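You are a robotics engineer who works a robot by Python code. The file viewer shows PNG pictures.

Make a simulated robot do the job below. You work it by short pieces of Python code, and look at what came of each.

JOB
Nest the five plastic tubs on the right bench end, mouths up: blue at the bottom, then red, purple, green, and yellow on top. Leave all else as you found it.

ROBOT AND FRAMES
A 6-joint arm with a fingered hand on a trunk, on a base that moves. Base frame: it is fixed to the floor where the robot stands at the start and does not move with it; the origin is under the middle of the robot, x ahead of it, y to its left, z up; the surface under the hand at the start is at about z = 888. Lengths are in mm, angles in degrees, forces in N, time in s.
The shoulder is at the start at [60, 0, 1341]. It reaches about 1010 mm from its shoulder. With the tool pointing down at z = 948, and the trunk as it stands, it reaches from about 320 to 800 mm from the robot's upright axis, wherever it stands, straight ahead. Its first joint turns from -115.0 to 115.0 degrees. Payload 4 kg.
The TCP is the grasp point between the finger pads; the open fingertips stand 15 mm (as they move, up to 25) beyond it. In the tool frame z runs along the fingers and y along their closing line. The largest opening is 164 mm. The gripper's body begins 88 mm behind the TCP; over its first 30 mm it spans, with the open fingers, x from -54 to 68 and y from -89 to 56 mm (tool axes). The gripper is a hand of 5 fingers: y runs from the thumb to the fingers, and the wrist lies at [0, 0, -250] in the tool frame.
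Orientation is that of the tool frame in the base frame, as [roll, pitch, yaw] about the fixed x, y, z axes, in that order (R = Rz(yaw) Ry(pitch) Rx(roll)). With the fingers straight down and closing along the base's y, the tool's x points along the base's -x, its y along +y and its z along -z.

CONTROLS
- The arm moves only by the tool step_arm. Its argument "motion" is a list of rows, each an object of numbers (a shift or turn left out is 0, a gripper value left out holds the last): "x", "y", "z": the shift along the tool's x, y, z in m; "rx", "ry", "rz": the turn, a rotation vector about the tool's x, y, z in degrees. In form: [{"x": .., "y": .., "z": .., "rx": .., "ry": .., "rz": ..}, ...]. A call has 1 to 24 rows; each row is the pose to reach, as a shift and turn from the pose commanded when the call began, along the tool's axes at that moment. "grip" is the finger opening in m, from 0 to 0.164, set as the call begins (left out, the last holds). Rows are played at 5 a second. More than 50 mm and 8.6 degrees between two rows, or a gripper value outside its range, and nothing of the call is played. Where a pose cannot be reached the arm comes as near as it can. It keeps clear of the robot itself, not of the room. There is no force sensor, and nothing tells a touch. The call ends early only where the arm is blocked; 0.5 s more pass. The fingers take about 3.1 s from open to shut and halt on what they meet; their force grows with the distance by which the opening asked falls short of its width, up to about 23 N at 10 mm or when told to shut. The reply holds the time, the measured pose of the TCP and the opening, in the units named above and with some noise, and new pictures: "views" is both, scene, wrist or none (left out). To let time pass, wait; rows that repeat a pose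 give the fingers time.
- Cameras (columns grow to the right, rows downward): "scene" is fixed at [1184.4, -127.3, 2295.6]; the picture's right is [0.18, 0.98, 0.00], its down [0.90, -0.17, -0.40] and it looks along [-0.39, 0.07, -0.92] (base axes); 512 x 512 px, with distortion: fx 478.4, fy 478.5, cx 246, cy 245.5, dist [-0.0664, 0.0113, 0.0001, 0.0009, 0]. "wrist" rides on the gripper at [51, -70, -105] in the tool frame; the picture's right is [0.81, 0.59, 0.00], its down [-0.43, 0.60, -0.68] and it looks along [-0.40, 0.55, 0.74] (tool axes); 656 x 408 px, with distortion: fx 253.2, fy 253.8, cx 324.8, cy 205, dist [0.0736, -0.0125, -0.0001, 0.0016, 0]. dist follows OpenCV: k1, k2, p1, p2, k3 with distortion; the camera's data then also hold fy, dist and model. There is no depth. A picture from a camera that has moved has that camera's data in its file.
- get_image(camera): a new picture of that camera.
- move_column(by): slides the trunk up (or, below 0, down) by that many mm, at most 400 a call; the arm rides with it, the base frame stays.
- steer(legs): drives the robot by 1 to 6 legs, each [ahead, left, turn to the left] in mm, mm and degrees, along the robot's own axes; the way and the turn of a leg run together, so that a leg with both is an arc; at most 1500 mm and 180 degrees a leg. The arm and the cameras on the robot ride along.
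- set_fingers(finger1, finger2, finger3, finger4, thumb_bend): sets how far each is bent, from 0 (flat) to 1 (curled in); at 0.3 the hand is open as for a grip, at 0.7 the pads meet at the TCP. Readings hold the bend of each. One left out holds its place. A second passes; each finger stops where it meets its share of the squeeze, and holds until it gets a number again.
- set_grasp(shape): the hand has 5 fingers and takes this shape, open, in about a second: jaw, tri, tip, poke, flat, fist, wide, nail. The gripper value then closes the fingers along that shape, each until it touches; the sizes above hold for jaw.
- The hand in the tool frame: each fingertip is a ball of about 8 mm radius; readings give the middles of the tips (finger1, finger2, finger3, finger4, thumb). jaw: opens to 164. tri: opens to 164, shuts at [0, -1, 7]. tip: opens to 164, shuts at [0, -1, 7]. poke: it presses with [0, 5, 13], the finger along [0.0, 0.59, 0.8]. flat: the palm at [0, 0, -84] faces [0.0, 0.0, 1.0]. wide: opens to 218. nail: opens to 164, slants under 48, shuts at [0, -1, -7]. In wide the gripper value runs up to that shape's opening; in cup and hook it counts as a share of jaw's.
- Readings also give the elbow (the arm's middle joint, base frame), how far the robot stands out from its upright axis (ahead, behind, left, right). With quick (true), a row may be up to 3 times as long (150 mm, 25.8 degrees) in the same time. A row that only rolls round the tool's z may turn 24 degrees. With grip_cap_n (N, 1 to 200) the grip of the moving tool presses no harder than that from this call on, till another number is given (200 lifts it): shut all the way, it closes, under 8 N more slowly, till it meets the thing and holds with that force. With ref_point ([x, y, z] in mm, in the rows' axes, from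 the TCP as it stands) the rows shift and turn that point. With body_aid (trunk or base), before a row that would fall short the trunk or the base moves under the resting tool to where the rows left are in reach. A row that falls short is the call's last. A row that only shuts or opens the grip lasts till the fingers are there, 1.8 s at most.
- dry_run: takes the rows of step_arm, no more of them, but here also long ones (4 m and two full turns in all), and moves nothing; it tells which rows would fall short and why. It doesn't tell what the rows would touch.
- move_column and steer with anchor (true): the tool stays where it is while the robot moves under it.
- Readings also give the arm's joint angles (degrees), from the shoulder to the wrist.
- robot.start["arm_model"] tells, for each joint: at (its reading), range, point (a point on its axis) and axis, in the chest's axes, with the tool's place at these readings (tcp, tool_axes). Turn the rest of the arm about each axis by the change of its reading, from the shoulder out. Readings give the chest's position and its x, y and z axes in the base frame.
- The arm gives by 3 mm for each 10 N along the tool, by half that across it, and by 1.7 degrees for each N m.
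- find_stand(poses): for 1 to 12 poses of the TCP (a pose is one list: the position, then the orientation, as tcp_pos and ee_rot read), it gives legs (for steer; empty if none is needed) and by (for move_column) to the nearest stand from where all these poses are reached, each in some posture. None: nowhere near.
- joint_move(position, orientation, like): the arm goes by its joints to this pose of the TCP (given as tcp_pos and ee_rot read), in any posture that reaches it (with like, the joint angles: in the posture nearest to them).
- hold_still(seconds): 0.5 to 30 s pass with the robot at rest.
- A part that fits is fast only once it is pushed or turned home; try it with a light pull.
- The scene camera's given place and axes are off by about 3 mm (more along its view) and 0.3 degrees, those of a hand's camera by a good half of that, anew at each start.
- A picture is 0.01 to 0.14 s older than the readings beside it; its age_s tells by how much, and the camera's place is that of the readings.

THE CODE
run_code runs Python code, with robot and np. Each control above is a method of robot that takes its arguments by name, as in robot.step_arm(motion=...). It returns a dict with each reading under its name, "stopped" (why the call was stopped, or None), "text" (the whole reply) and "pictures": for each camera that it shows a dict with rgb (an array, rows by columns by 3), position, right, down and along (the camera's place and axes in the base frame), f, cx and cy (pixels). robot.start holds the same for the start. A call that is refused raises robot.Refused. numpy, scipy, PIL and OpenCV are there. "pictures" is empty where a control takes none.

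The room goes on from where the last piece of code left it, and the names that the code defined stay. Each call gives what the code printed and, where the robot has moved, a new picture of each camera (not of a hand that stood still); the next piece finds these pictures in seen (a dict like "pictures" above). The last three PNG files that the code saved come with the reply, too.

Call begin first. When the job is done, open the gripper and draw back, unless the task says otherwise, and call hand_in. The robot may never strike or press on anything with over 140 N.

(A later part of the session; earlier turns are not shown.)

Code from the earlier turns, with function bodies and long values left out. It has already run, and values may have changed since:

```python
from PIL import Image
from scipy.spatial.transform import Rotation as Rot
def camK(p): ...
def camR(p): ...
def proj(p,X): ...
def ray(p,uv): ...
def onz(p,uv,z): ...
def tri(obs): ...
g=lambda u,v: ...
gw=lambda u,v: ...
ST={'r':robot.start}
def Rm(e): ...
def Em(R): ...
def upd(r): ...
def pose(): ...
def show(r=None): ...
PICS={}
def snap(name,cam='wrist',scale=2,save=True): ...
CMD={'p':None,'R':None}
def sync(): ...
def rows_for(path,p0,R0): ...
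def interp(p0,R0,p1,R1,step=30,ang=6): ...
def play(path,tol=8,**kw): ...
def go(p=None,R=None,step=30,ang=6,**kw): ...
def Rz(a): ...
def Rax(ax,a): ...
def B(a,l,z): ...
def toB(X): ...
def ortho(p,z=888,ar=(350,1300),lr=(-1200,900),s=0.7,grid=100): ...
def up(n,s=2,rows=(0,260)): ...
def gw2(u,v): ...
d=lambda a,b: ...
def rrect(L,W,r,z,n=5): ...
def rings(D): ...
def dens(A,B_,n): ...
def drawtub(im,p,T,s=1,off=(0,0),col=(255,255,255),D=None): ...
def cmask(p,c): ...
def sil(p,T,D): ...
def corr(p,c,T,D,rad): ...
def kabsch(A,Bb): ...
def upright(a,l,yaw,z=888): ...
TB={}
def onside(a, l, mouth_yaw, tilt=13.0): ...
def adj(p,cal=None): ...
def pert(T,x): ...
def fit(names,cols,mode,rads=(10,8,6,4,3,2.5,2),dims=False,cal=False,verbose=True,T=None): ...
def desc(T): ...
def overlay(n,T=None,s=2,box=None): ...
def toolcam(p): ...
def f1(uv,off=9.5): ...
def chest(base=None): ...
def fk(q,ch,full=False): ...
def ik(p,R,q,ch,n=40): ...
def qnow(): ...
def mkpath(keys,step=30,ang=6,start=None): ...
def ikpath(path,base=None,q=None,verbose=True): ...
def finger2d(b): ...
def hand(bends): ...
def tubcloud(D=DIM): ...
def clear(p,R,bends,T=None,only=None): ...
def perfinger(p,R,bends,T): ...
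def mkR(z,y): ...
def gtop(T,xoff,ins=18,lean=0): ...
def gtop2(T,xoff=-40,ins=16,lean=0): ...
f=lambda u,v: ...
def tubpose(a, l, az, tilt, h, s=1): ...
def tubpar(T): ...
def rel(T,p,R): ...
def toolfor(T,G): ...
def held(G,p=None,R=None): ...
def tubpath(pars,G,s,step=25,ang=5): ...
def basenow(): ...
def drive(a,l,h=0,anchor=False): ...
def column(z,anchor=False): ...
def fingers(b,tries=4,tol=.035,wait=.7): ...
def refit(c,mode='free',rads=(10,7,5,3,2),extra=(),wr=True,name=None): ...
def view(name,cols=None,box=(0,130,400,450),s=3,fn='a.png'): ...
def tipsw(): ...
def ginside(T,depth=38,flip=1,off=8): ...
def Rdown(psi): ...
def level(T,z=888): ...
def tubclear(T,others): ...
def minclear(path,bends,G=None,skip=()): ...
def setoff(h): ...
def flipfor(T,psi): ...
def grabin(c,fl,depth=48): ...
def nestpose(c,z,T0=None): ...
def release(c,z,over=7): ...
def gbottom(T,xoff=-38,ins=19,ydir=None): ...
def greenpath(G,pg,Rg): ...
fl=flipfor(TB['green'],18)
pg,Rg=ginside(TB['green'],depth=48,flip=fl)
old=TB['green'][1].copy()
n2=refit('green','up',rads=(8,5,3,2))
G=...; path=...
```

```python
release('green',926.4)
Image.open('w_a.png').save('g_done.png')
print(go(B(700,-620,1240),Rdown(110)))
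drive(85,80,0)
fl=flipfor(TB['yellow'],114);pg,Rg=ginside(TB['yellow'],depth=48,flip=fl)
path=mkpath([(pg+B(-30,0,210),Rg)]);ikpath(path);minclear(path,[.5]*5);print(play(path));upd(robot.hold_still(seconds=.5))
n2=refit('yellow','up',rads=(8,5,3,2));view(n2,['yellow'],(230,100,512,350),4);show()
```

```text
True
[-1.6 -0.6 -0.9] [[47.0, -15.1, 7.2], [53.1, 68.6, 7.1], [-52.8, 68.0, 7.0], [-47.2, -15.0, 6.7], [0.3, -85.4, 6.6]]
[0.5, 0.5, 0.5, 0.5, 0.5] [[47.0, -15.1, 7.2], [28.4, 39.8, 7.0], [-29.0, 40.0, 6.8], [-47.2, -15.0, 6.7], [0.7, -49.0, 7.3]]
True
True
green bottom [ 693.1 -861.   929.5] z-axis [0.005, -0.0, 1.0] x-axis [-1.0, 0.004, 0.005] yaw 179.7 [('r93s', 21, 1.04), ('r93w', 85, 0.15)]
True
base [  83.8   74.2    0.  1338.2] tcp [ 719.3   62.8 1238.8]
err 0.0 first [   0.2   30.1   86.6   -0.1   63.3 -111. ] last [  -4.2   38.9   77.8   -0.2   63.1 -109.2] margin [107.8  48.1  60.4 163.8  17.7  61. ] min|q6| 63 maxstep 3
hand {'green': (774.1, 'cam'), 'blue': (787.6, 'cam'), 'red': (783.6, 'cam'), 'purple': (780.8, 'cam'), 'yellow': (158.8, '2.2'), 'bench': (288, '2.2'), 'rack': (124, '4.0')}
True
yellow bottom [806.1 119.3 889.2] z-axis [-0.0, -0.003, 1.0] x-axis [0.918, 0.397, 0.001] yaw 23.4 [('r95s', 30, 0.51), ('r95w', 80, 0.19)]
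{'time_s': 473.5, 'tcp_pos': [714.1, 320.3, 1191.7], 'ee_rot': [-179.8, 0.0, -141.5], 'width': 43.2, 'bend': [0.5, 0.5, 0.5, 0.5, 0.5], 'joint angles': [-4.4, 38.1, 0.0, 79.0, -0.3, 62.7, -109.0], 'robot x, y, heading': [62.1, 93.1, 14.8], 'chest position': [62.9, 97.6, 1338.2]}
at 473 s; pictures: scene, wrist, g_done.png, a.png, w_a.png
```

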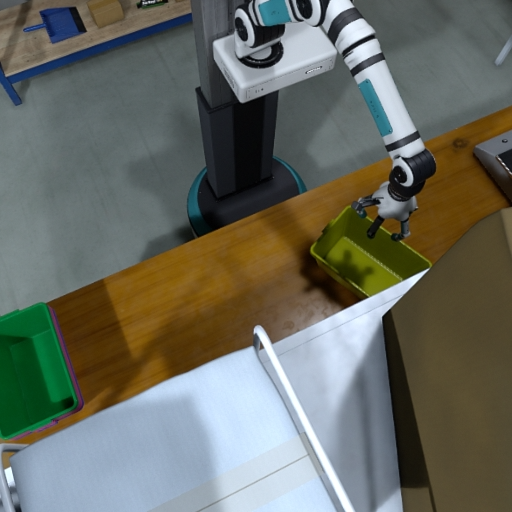

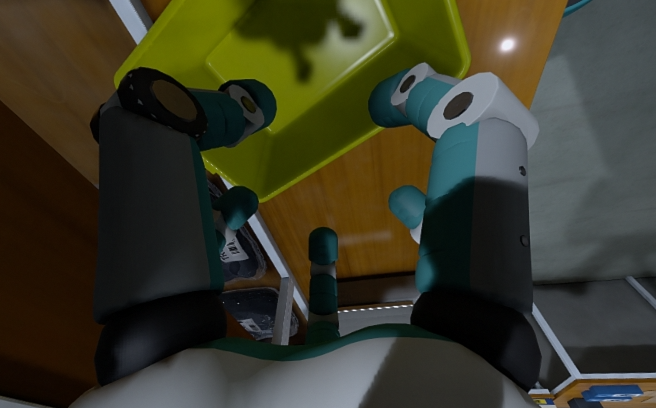

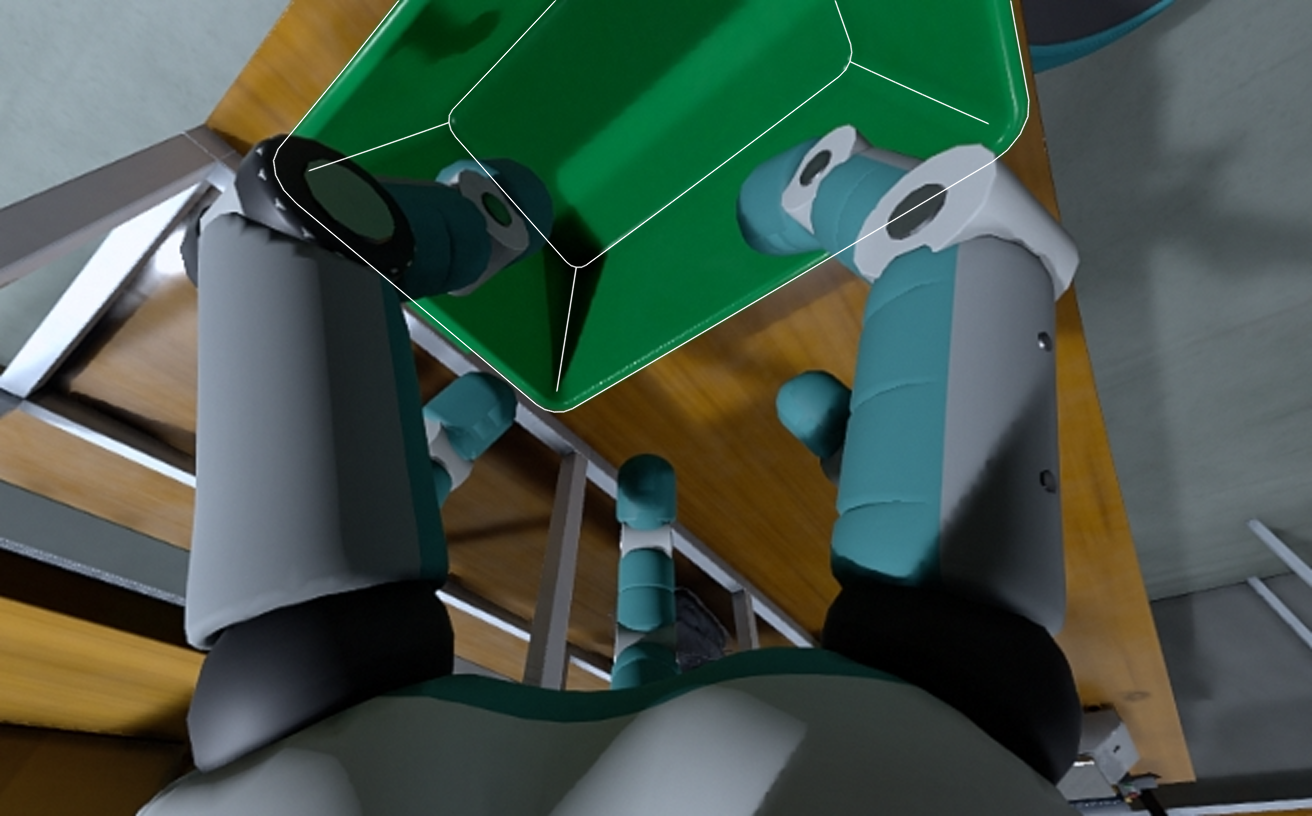

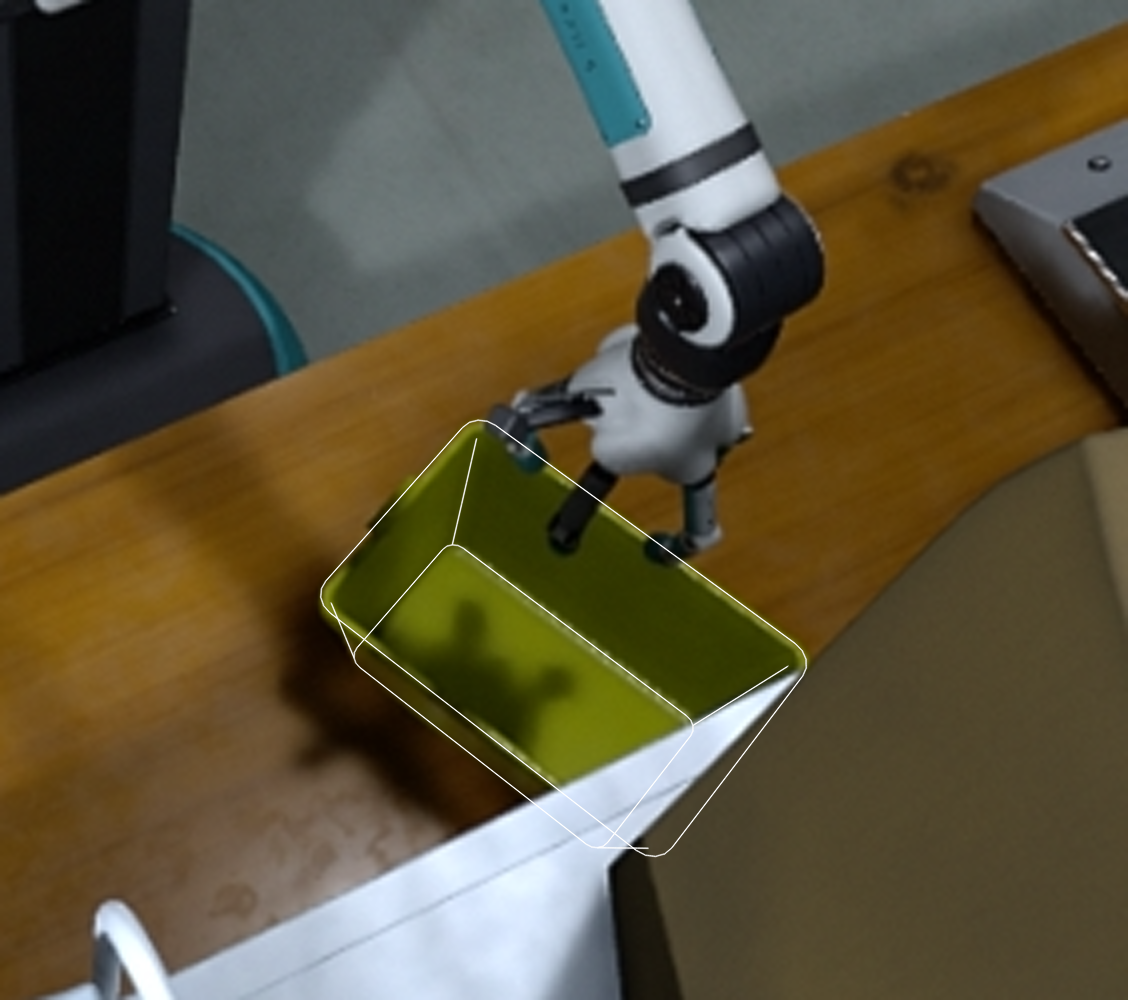

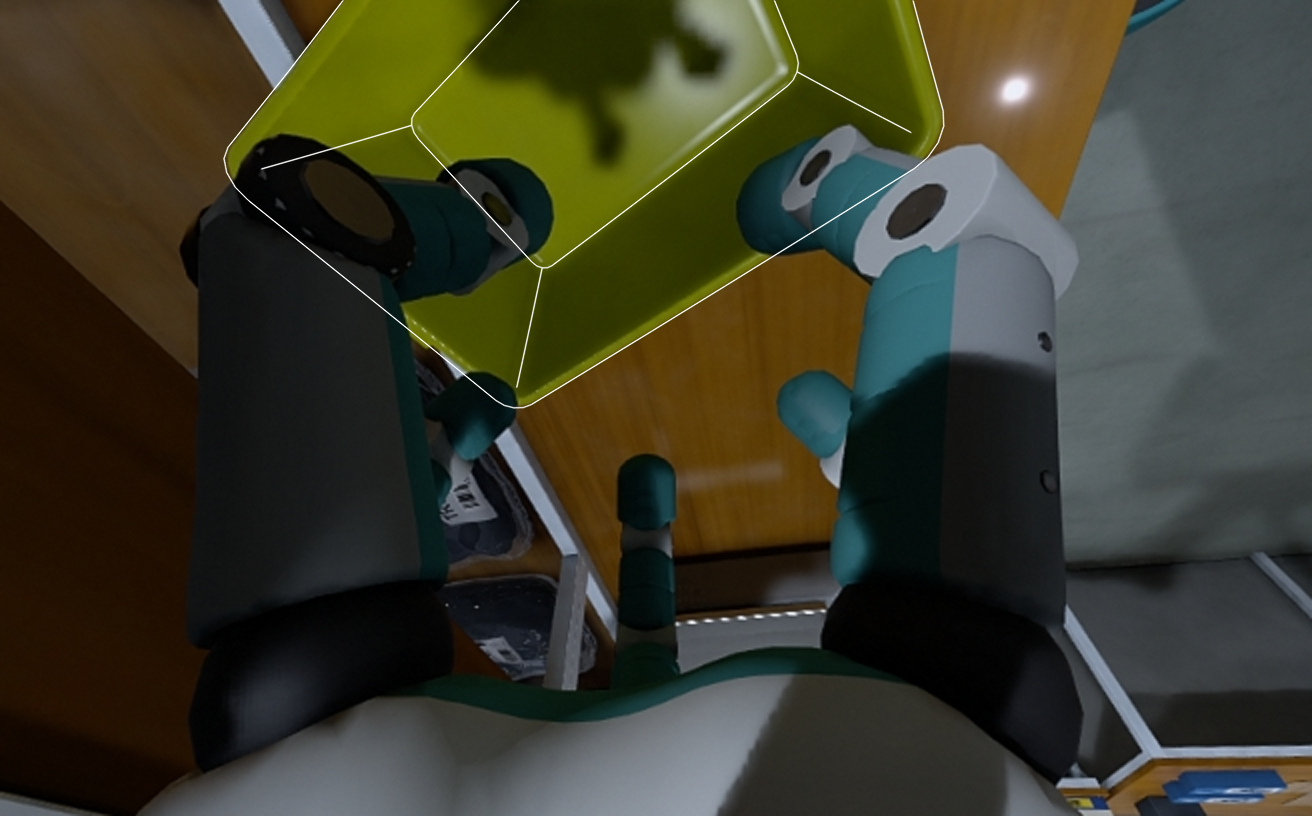

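```python
pg,Rg=ginside(level(TB['yellow']),depth=48,flip=fl);print(clear(pg,Rg,[.5,.31,.31,.5,.33],only=['green']))
G=grabin('yellow',fl)
path=mkpath([(CMD['p']+B(-110,-20,5),CMD['R']),(B(690,80,1205),Rdown(100))],18,4);ikpath(path);minclear(path[::2],[.5,.31,.31,.5,.33],G,('yellow',))
```

```text
{'green': (771.5, 'cam'), 'bench': (79, '1.2'), 'rack': (93, '4.0')}
[0.5, 0.32, 0.32, 0.5, 0.36] [[47.0, -15.1, 7.2], [50.7, 68.5, 5.5], [-52.0, 67.8, 7.2], [-47.2, -15.0, 6.7], [0.2, -86.5, 4.2]]
[0.5, 0.32, 0.32, 0.5, 0.36] [[47.0, -15.1, 7.2], [51.6, 68.1, 6.1], [-52.0, 67.8, 7.2], [-47.2, -15.0, 6.7], [0.2, -86.5, 4.2]]
mask change 1721 154970 153405
err 0.0 first [  -3.8   57.3   75.1    0.1   47.5 -109.4] last [  0.1  24.8  98.2   0.1  56.9 -99.9] margin [108.2  42.8  46.6 163.9  24.1  61.4] min|q6| 36 maxstep 4
hand {'green': (752.1, 'cam'), 'blue': (754.6, 'cam'), 'red': (754.0, 'cam'), 'purple': (754.9, 'cam'), 'bench': (99, '1.2'), 'rack': (109, '4.0')}
tub {'green': 999, 'blue': 999, 'red': 999, 'purple': 999, 'rack': 11}
at 483 s; pictures: scene, wrist, i.png
```

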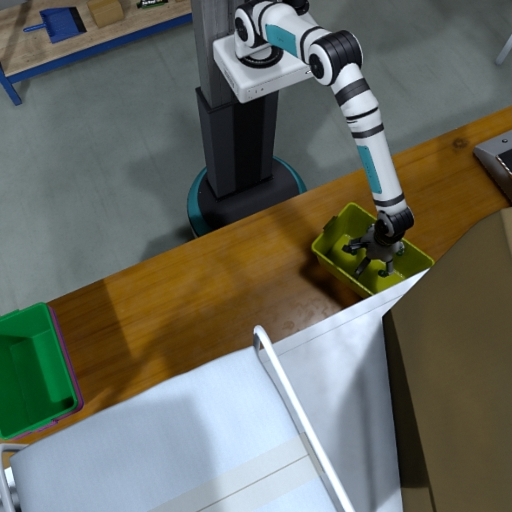

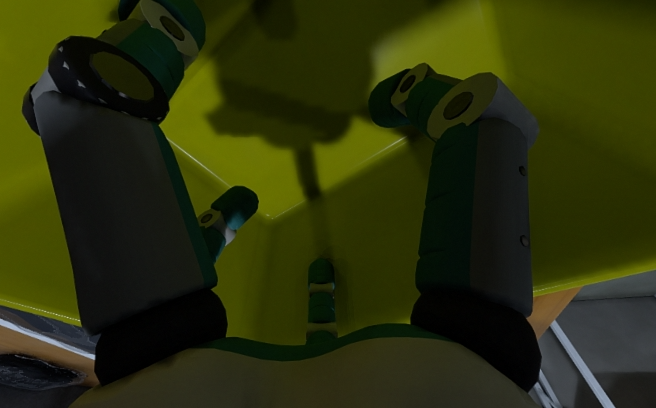

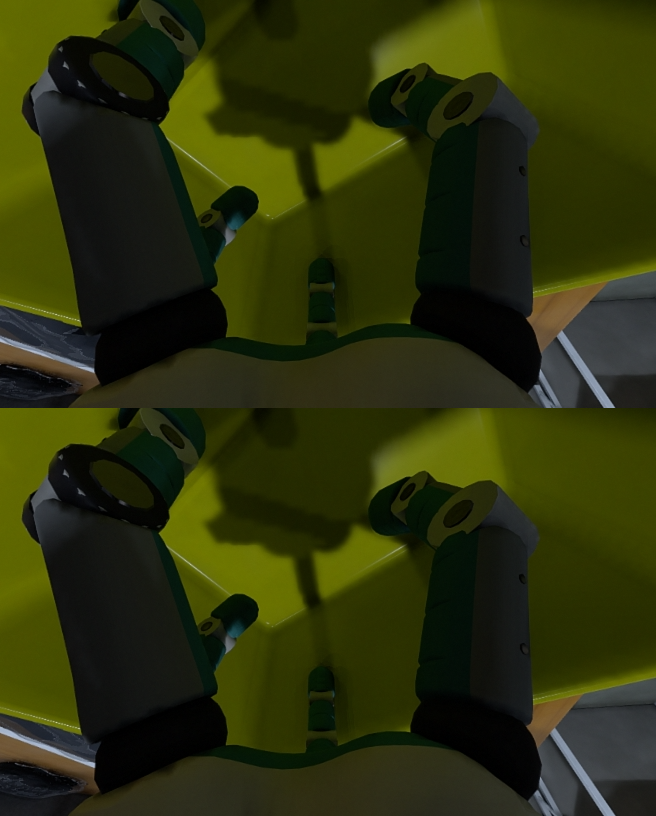

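```python
ok=play(path);print(ok,ST['r']['fingertips'])
if ok:
    drive(70,-600,0);snap('i2',save=False);print(ST['r']['fingertips'])
    path=mkpath([toolfor(nestpose('yellow',1105),G)],20,4);ikpath(path);minclear(path[::2],[.5,.31,.31,.5,.33],G,('yellow',))
    print(play(path))
    print(go(*toolfor(nestpose('yellow',940+38),G),step=12));upd(robot.hold_still(seconds=.5));snap('i3',save=False)
    TB['yellow']=held(G);snap('s',cam='scene',save=False)
    Image.fromarray(overlay('s',{c:TB[c] for c in('green','yellow')},5,(0,280,150,460))).save('a.png')
    Image.fromarray(np.vstack([PICS[k]['rgb'] for k in('i1','i2','i3')])).save('i.png');show();print(pose()[0]-CMD['p'])
```

```text
True [[47.0, -15.1, 7.2], [63.1, 87.0, -2.0], [-58.7, 82.1, 1.7], [-47.2, -15.0, 6.7], [0.5, -102.4, 1.5]]
base [  74.1 -595.4    0.2 1338.6] tcp [ 678.5 -594.4 1204.5]
[[47.0, -15.1, 7.2], [65.3, 88.9, -3.8], [-58.7, 82.1, 1.7], [-47.2, -15.0, 6.7], [0.5, -102.4, 1.5]]
err 0.0 first [   2.3   25.4   97.5   -0.2   57.2 -101.4] last [  24.9   36.3   81.     0.1   62.6 -114.2] margin [ 87.1  43.4  49.5 163.8  18.4  57.8] min|q6| 57 maxstep 2
hand {'green': (120.3, '2.2'), 'blue': (162.0, '2.2'), 'red': (149.2, '2.2'), 'purple': (136.1, '2.2'), 'bench': (296, '1.2'), 'rack': (205, '4.0')}
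tub {'green': 41.0, 'blue': 83.1, 'red': 70.0, 'purple': 57.3, 'rack': 120}
True
True
{'time_s': 498.1, 'tcp_pos': [887.6, -645.6, 1072.3], 'ee_rot': [-179.9, 0.0, -165.6], 'width': 83.5, 'bend': [0.5, 0.1, 0.21, 0.5, 0.31], 'joint angles': [24.8, 45.8, 0.0, 84.8, 0.0, 49.2, -114.0], 'robot x, y, heading': [223.6, -556.8, 15.0], 'chest position': [226.8, -558.0, 1338.6]}
[-1.2  0.   0.5]
at 498 s; pictures: scene, wrist, a.png, i.png
```

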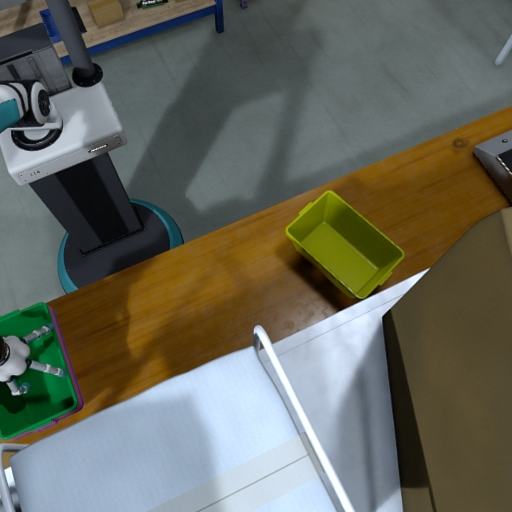

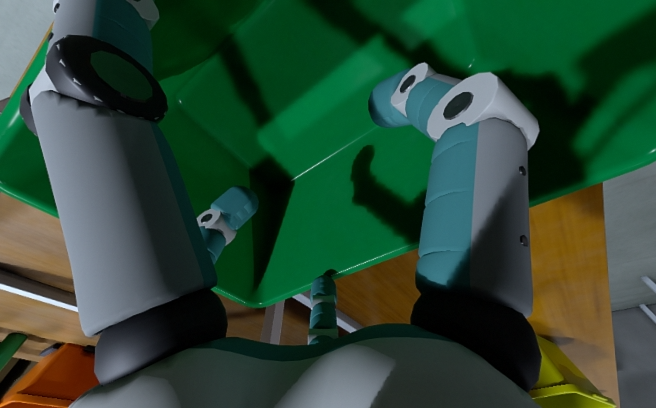

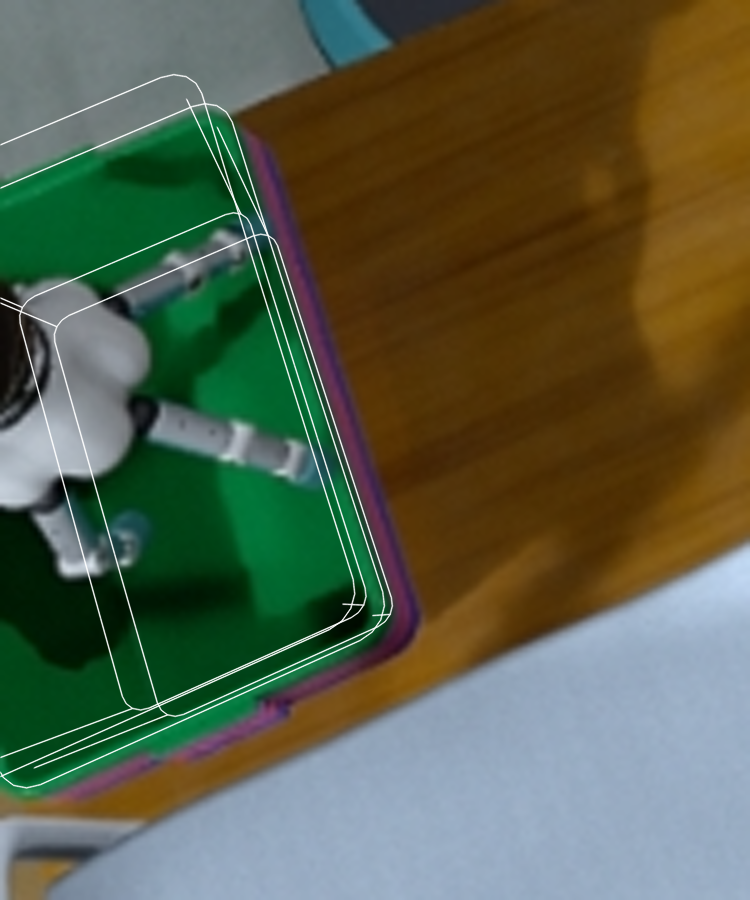

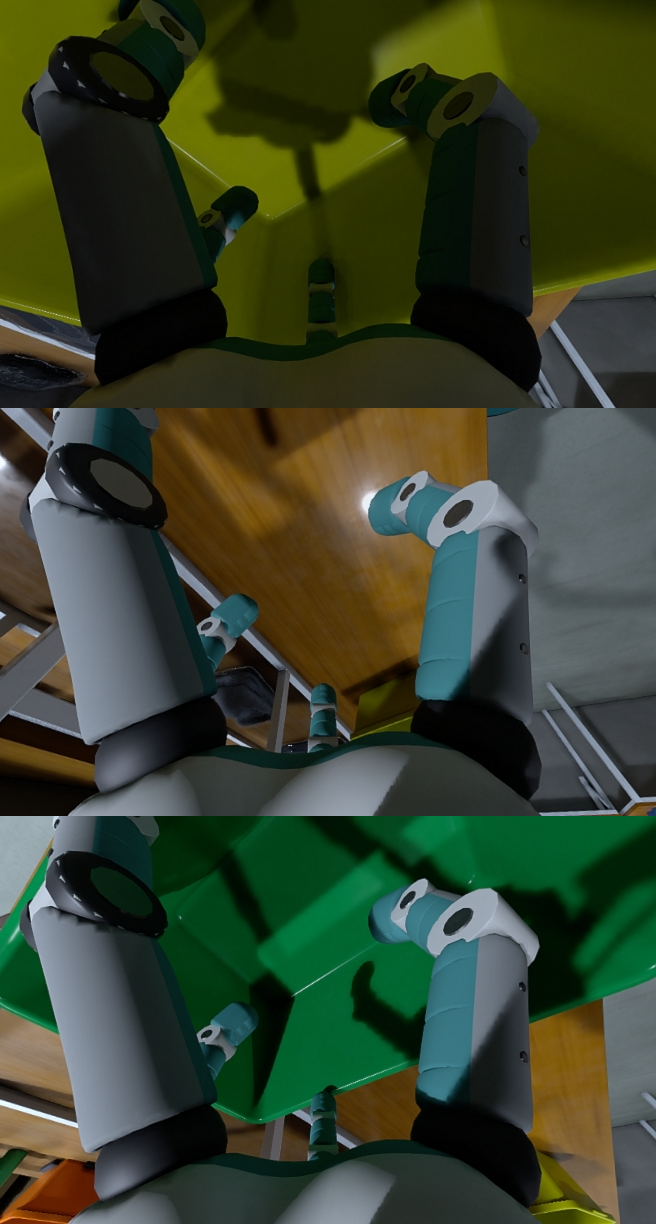

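```python
print(tipsw())
print(go(CMD['p']+[0,0,40],step=8));print(go(CMD['p']+[0,0,110]))
upd(robot.set_grasp(shape='jaw'));fingers([.5,.5,.5,.5,.5]);upd(robot.hold_still(seconds=.5))
n2=refit('green','level',rads=(8,5,3,2))
TB['yellow']=upright(700,95,22);fit([n2+'s'],['yellow'],{'yellow':'up'},rads=(20,14,10,7,5,3,2))
view(n2,['green','yellow'],(0,150,450,460),3)
```

```text
[[ 646.4 -865.5 1065.1]
 [ 628.3 -759.4 1077.8]
 [ 752.7 -769.  1070.5]
 [ 740.6 -866.  1065.6]
 [ 692.3 -953.1 1071. ]]
True
True
[0.5, 0.49, 0.5, 0.49, 0.5] [[46.7, -15.9, 6.4], [30.2, 39.9, 7.1], [-29.6, 40.3, 7.4], [-48.1, -15.3, 6.9], [0.1, -49.2, 7.7]]
green bottom [ 693.8 -860.8  929.2] z-axis [0.008, -0.0, 1.0] x-axis [-1.0, 0.004, 0.008] yaw 179.8 [('r97s', 26, 0.85), ('r97w', 85, 0.14)]
yellow bottom [732.7  78.7 888.1] z-axis [0.0, -0.0, 1.0] x-axis [0.949, 0.316, -0.0] yaw 18.4 [('r97s', 46, 0.32)]
at 504 s; pictures: scene, wrist, a.png, w_a.png
```

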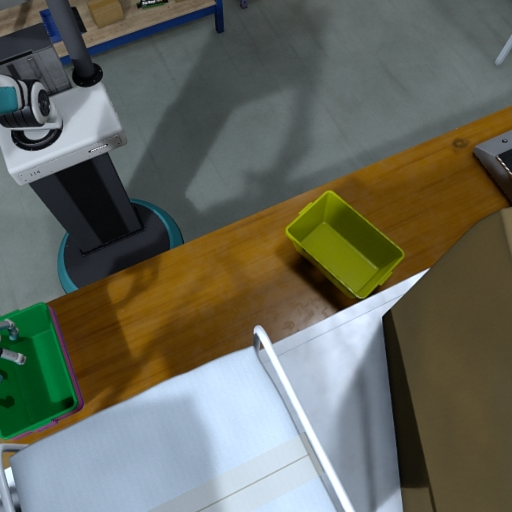

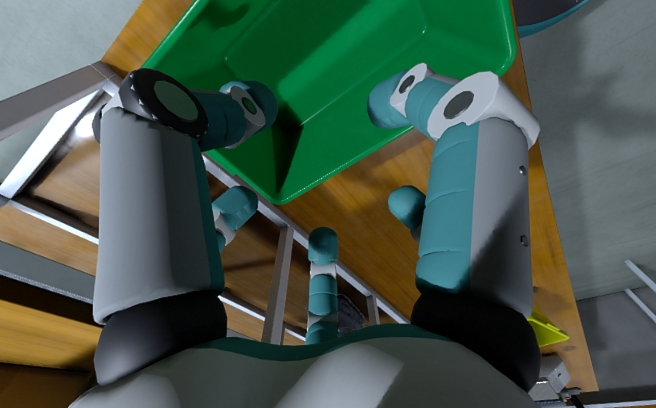

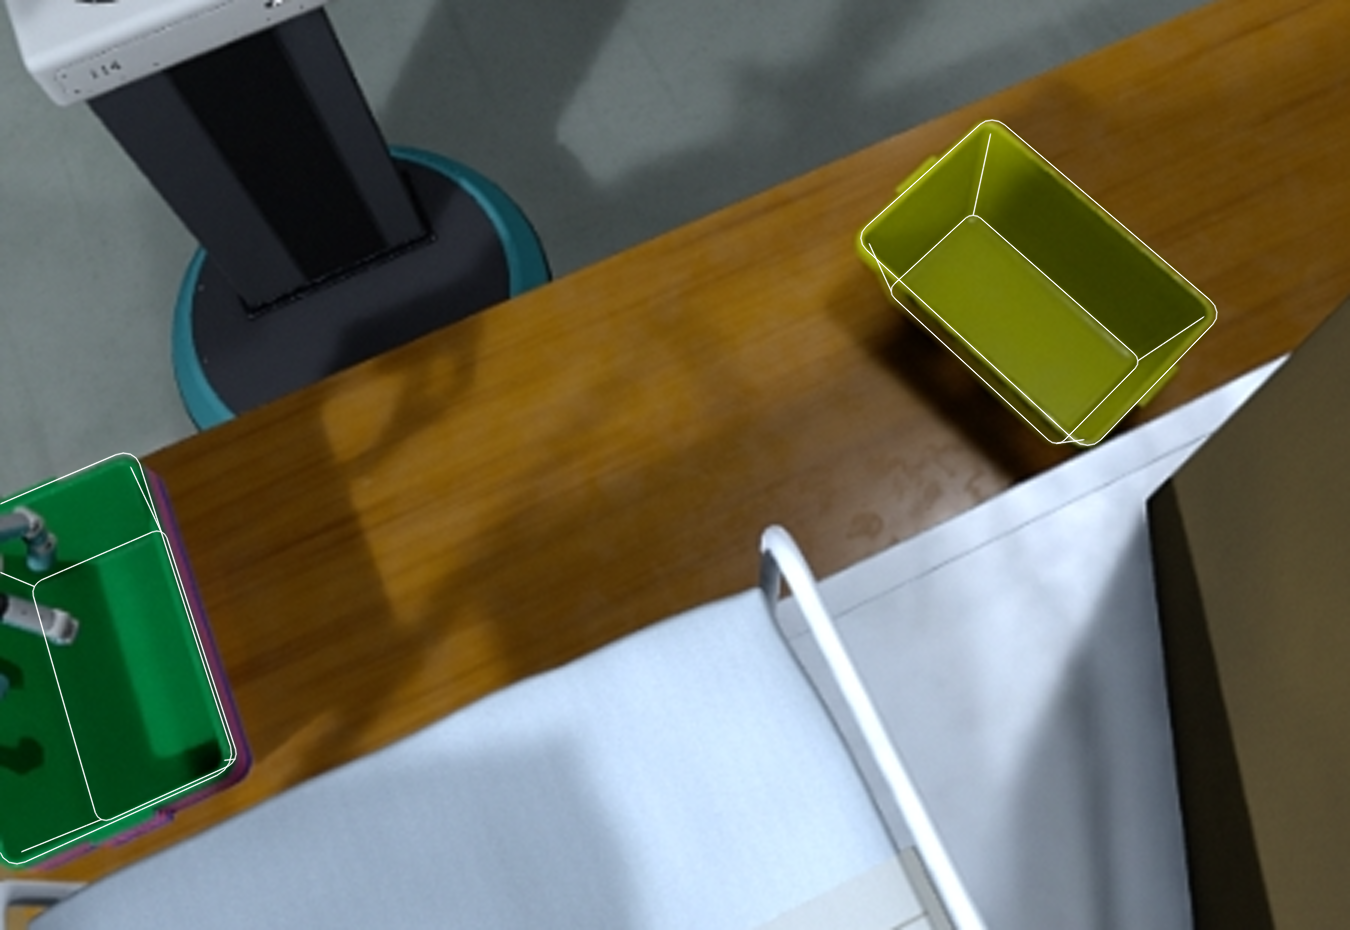

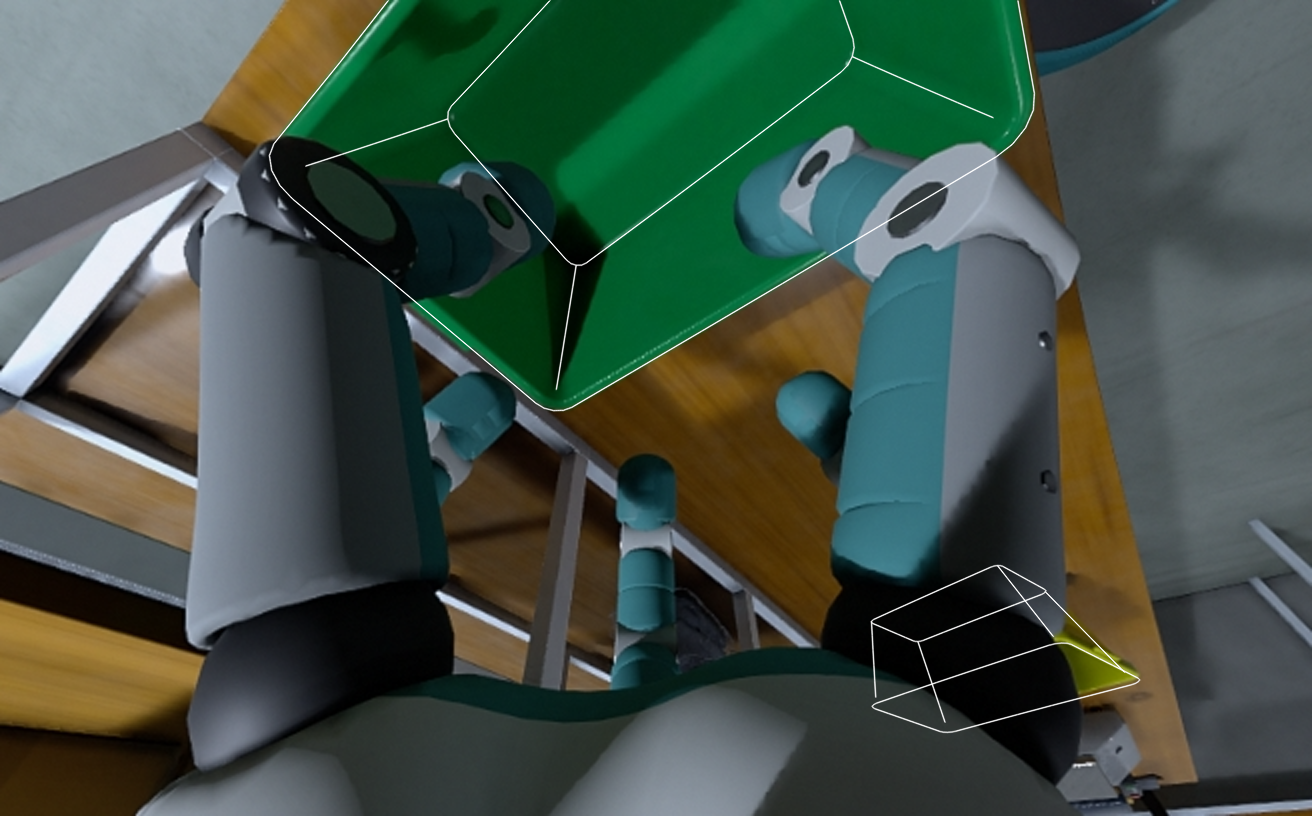

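```python
print(go(B(700,-620,1220),Rdown(108)))
drive(70,-130,0)
fl=flipfor(TB['yellow'],108);pg,Rg=ginside(TB['yellow'],depth=48,flip=fl)
path=mkpath([(pg+B(0,0,200),Rg)]);ikpath(path);print(play(path));upd(robot.hold_still(seconds=.5))
n2=refit('yellow','up',rads=(8,5,3,2));view(n2,['yellow'],(230,100,512,350),4)
G=grabin('yellow',fl)
REF=np.array(ST['r']['fingertips'])
def holding(tol=2.5):
    t=np.array(ST['r']['fingertips']);d=(t[1:3,1].mean()-t[4,1])-(REF[1:3,1].mean()-REF[4,1]);print('span change %.1f'%d,t[[1,2,4]].tolist());return abs(d)<tol
upd(robot.hold_still(seconds=3));holding()
```

```text
True
base [  67.3 -132.5    0.1 1338.3] tcp [ 693.1 -158.9 1219.1]
err 0.0 first [   0.1   27.6   92.3    0.1   60.1 -107.8] last [-19.8  41.   75.7   0.1  63.3 -88.4] margin [ 92.2  45.6  54.7 163.9  17.7  64.2] min|q6| 60 maxstep 3
True
yellow bottom [730.5  73.9 889.1] z-axis [-0.001, -0.002, 1.0] x-axis [0.949, 0.315, 0.002] yaw 18.3 [('r99s', 36, 0.28), ('r99w', 84, 0.42)]
[0.5, 0.33, 0.32, 0.5, 0.35] [[47.0, -15.1, 7.2], [50.9, 67.0, 7.2], [-52.1, 67.1, 6.2], [-47.0, -14.3, 6.7], [-0.1, -86.5, 5.2]]
[0.5, 0.33, 0.32, 0.5, 0.35] [[47.0, -15.1, 7.2], [50.9, 67.0, 7.2], [-51.4, 68.3, 6.3], [-47.0, -14.3, 6.7], [-0.1, -86.5, 5.2]]
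mask change 1669 151381 151020
span change 0.0 [[50.9, 67.0, 7.2], [-51.4, 68.3, 6.3], [-0.1, -86.5, 5.2]]
at 526 s; pictures: scene, wrist, a.png, w_a.png, i.png
```

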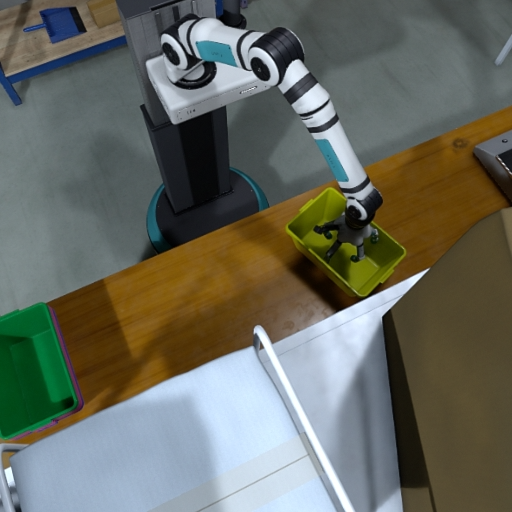

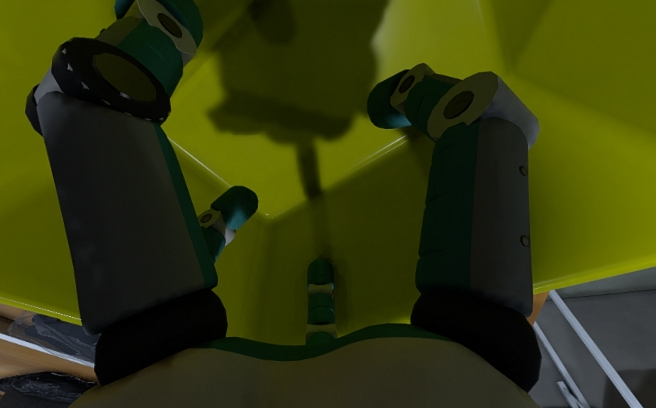

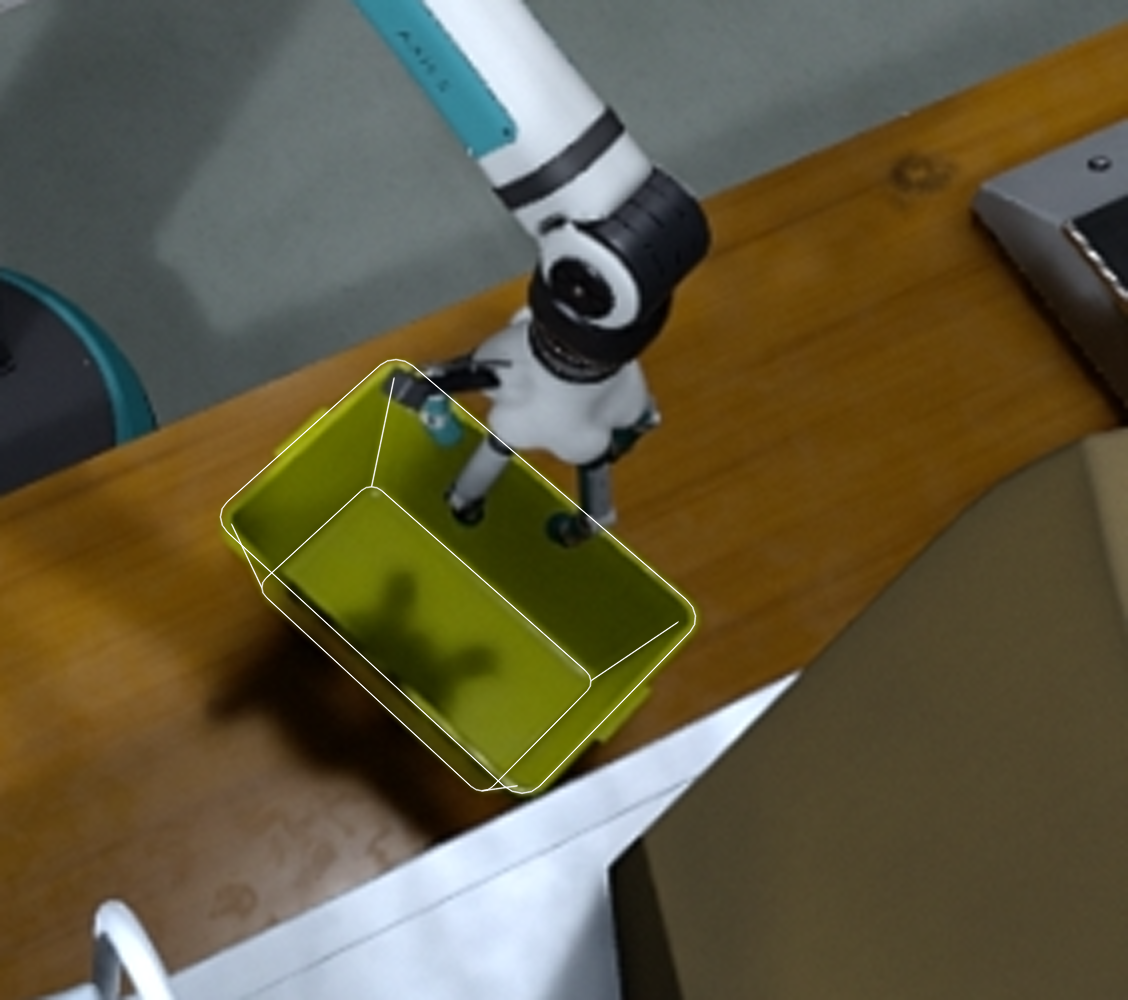

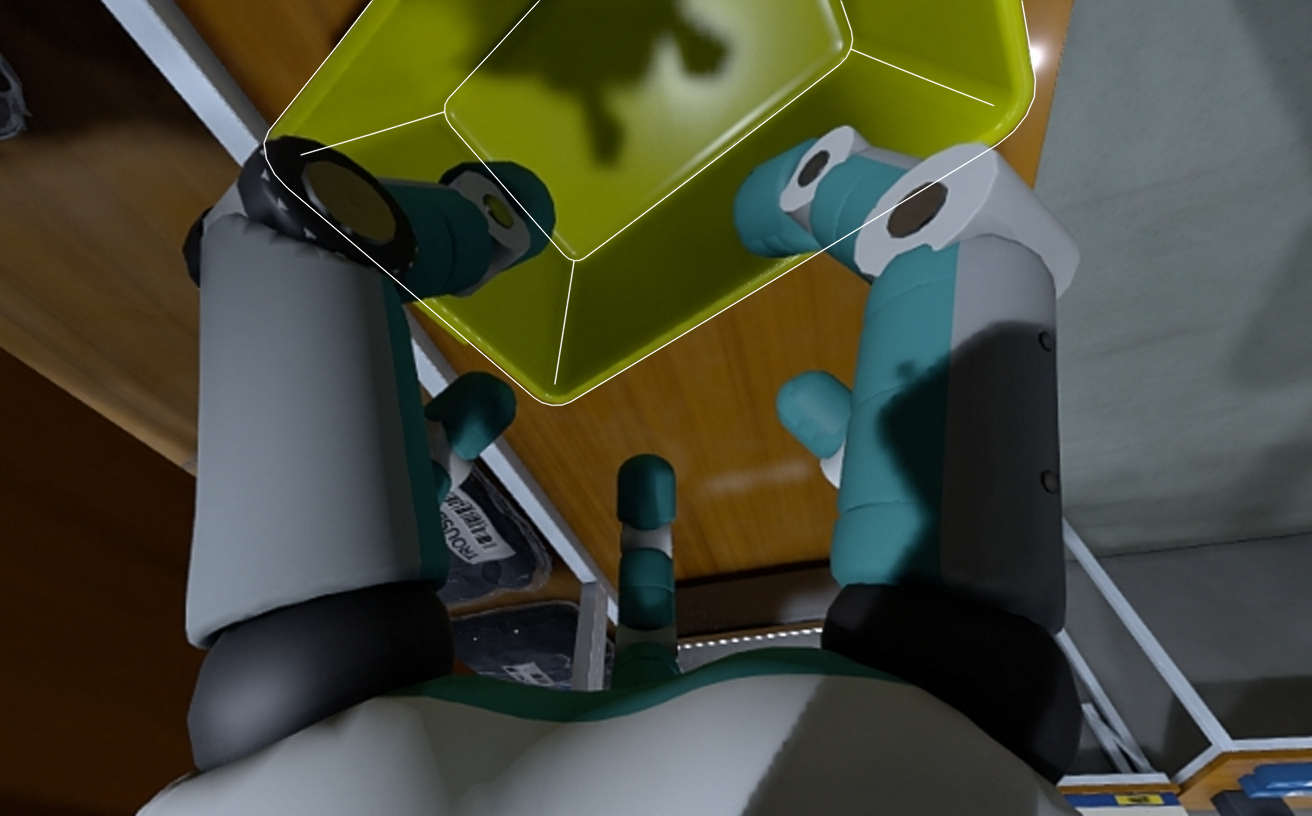

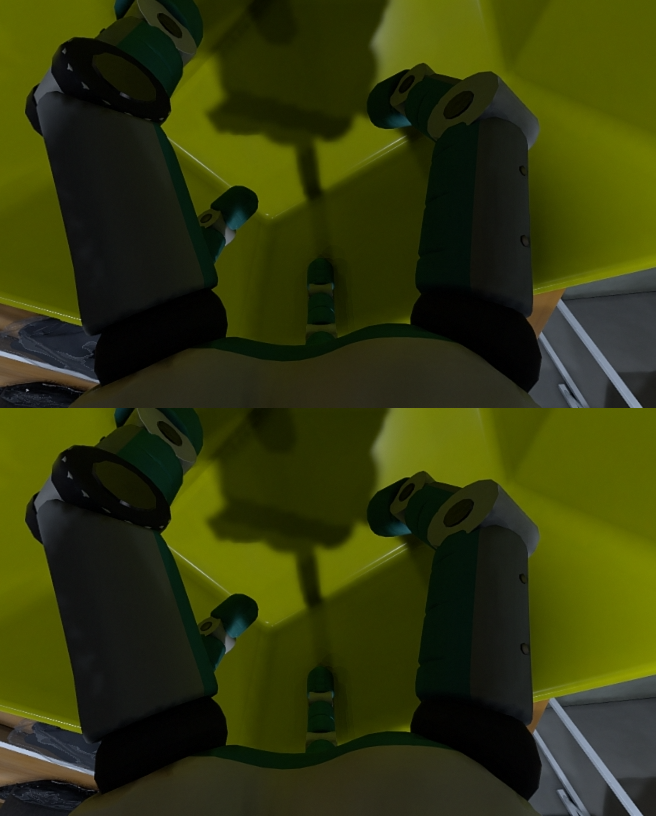

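```python
z=CMD['p'][2];ok=True
for a,l,ps in((705,-20,104),(695,-150,98),(695,-290,92)):
    ok=go(B(a,l,z),Rdown(ps),step=12,ang=3) and holding()
    if not ok: break
if ok:
    drive(67,-390,0);ok=holding()
snap('i2',save=False);Image.fromarray(np.vstack([PICS[k]['rgb'] for k in('i1','i2')])).save('i.png');show();print(ok,desc(held(G)))
```

```text
span change 0.0 [[50.9, 67.0, 7.2], [-51.4, 68.3, 6.3], [-0.1, -86.5, 5.2]]
span change 0.0 [[50.9, 67.0, 7.2], [-51.4, 68.3, 6.3], [-0.1, -86.5, 5.2]]
span change 0.0 [[50.9, 67.0, 7.2], [-51.4, 68.3, 6.3], [-0.1, -86.5, 5.2]]
base [  68.7 -388.8    0.1 1339.1] tcp [ 694.1 -547.7 1003.8]
span change 0.0 [[50.9, 67.0, 7.2], [-51.4, 68.3, 6.3], [-0.1, -86.5, 5.2]]
{'time_s': 536.6, 'tcp_pos': [810.9, -352.4, 1003.8], 'ee_rot': [-180.0, 0.3, -163.2], 'width': 70.1, 'bend': [0.5, 0.33, 0.32, 0.5, 0.35], 'joint angles': [15.7, 49.2, 0.0, 90.7, 0.0, 39.7, -107.6], 'robot x, y, heading': [165.6, -358.4, 14.9], 'chest position': [169.2, -360.5, 1339.1]}
True bottom [ 694.9 -555.6  910. ] z-axis [-0.005, -0.0, 1.0] x-axis [0.999, 0.035, 0.005] yaw 2.0
at 537 s; pictures: scene, wrist, i.png
```

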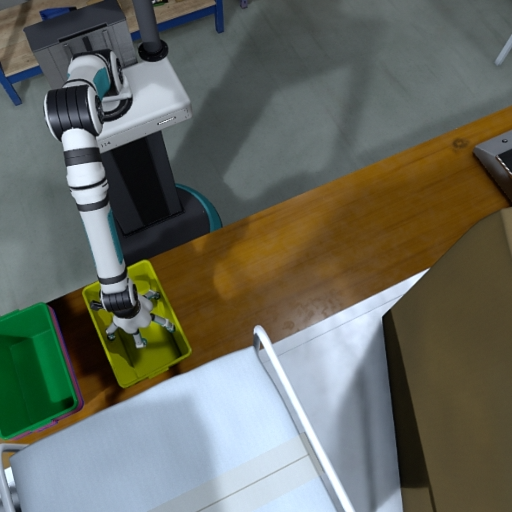

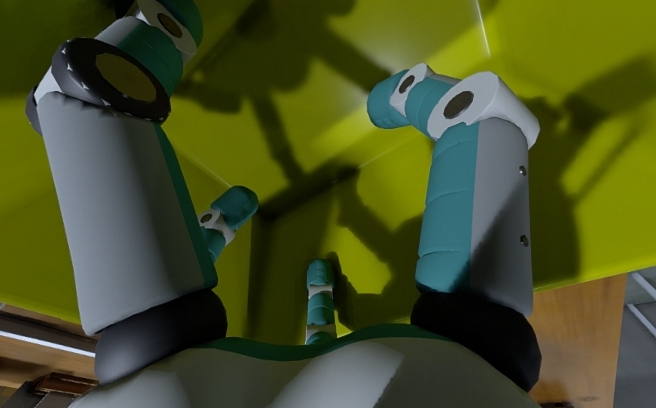

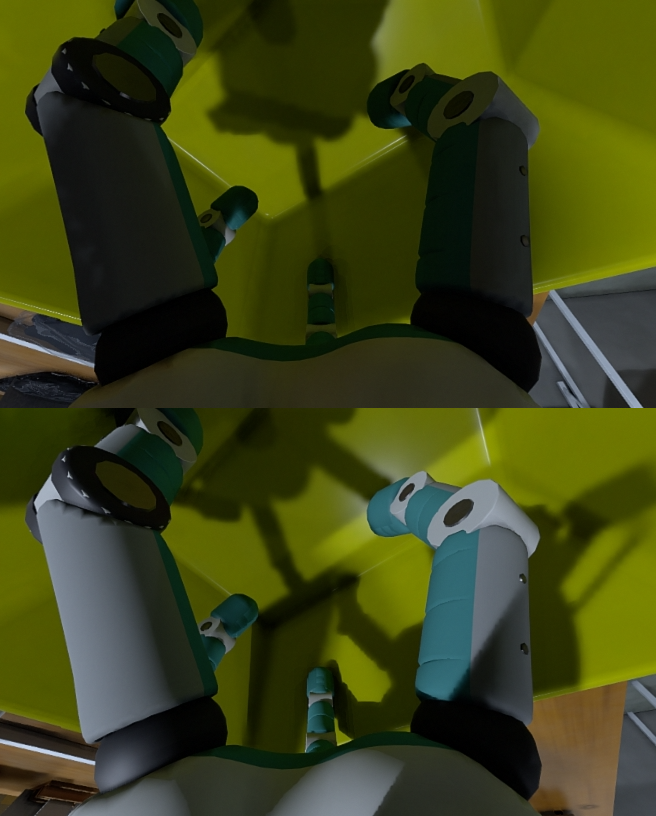

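```python
drive(70,-600,0,anchor=True);ok=holding()
def smooth(p1,R1,vmax=12):
    p0,R0=CMD['p'],CMD['R'];rv=Rot.from_matrix(R0.T@R1).as_rotvec();n=max(3,int(np.ceil(np.linalg.norm(p1-p0)*1.5/vmax)))
    u=np.arange(1,n+1)/n;u=3*u**2-2*u**3
    return [(p0+(p1-p0)*k,R0@Rot.from_rotvec(rv*k).as_matrix()) for k in u]
pn,Rn=toolfor(nestpose('yellow',1090),G)
if ok:
    p1=CMD['p'].copy();p1[2]=pn[2];ok=play(smooth(p1,Rn,13)) and holding()
if ok:
    path=smooth(pn,Rn,19);minclear(path[::2],[.5,.31,.31,.5,.33],G,('yellow',));ok=play(path) and holding()
if ok:
    ok=play(smooth(*toolfor(nestpose('yellow',940+38),G),13)) and holding();upd(robot.hold_still(seconds=.5))
snap('i3',save=False);TB['yellow']=held(G);snap('s',cam='scene',save=False)
Image.fromarray(overlay('s',{c:TB[c] for c in('green','yellow')},5,(0,280,150,460))).save('a.png');show();print(ok,pose()[0]-CMD['p'])
```

```text
base [  68.3 -600.6    0.1 1339.2] tcp [ 694.  -544.5 1002.7]
span change 0.0 [[50.9, 67.0, 7.2], [-51.4, 68.3, 6.3], [-0.1, -86.5, 5.2]]
span change 0.5 [[51.0, 68.0, 7.4], [-51.4, 68.3, 6.3], [-0.1, -86.5, 5.2]]
hand {'green': (104.4, '1.2'), 'blue': (146.0, 'T.2'), 'red': (133.2, '1.2'), 'purple': (120.3, '1.2'), 'bench': (281, '1.2'), 'rack': (205, '4.0')}
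tub {'green': 25.1, 'blue': 67.2, 'red': 54.1, 'purple': 41.4, 'rack': 120}
span change 0.2 [[51.0, 68.0, 7.4], [-53.3, 67.7, 6.1], [-0.1, -86.5, 5.2]]
span change 0.2 [[51.0, 68.0, 7.4], [-53.3, 67.7, 6.1], [-0.1, -86.5, 5.2]]
{'time_s': 555.8, 'tcp_pos': [889.5, -647.9, 1072.9], 'ee_rot': [179.9, 0.0, -165.5], 'width': 70.1, 'bend': [0.5, 0.33, 0.32, 0.5, 0.35], 'joint angles': [24.3, 46.2, 0.0, 84.0, 0.1, 49.7, -113.9], 'robot x, y, heading': [219.3, -563.3, 14.9], 'chest position': [224.5, -562.4, 1338.7]}
True [ 0.7 -2.3  1.1]
at 556 s; pictures: scene, wrist, a.png
```

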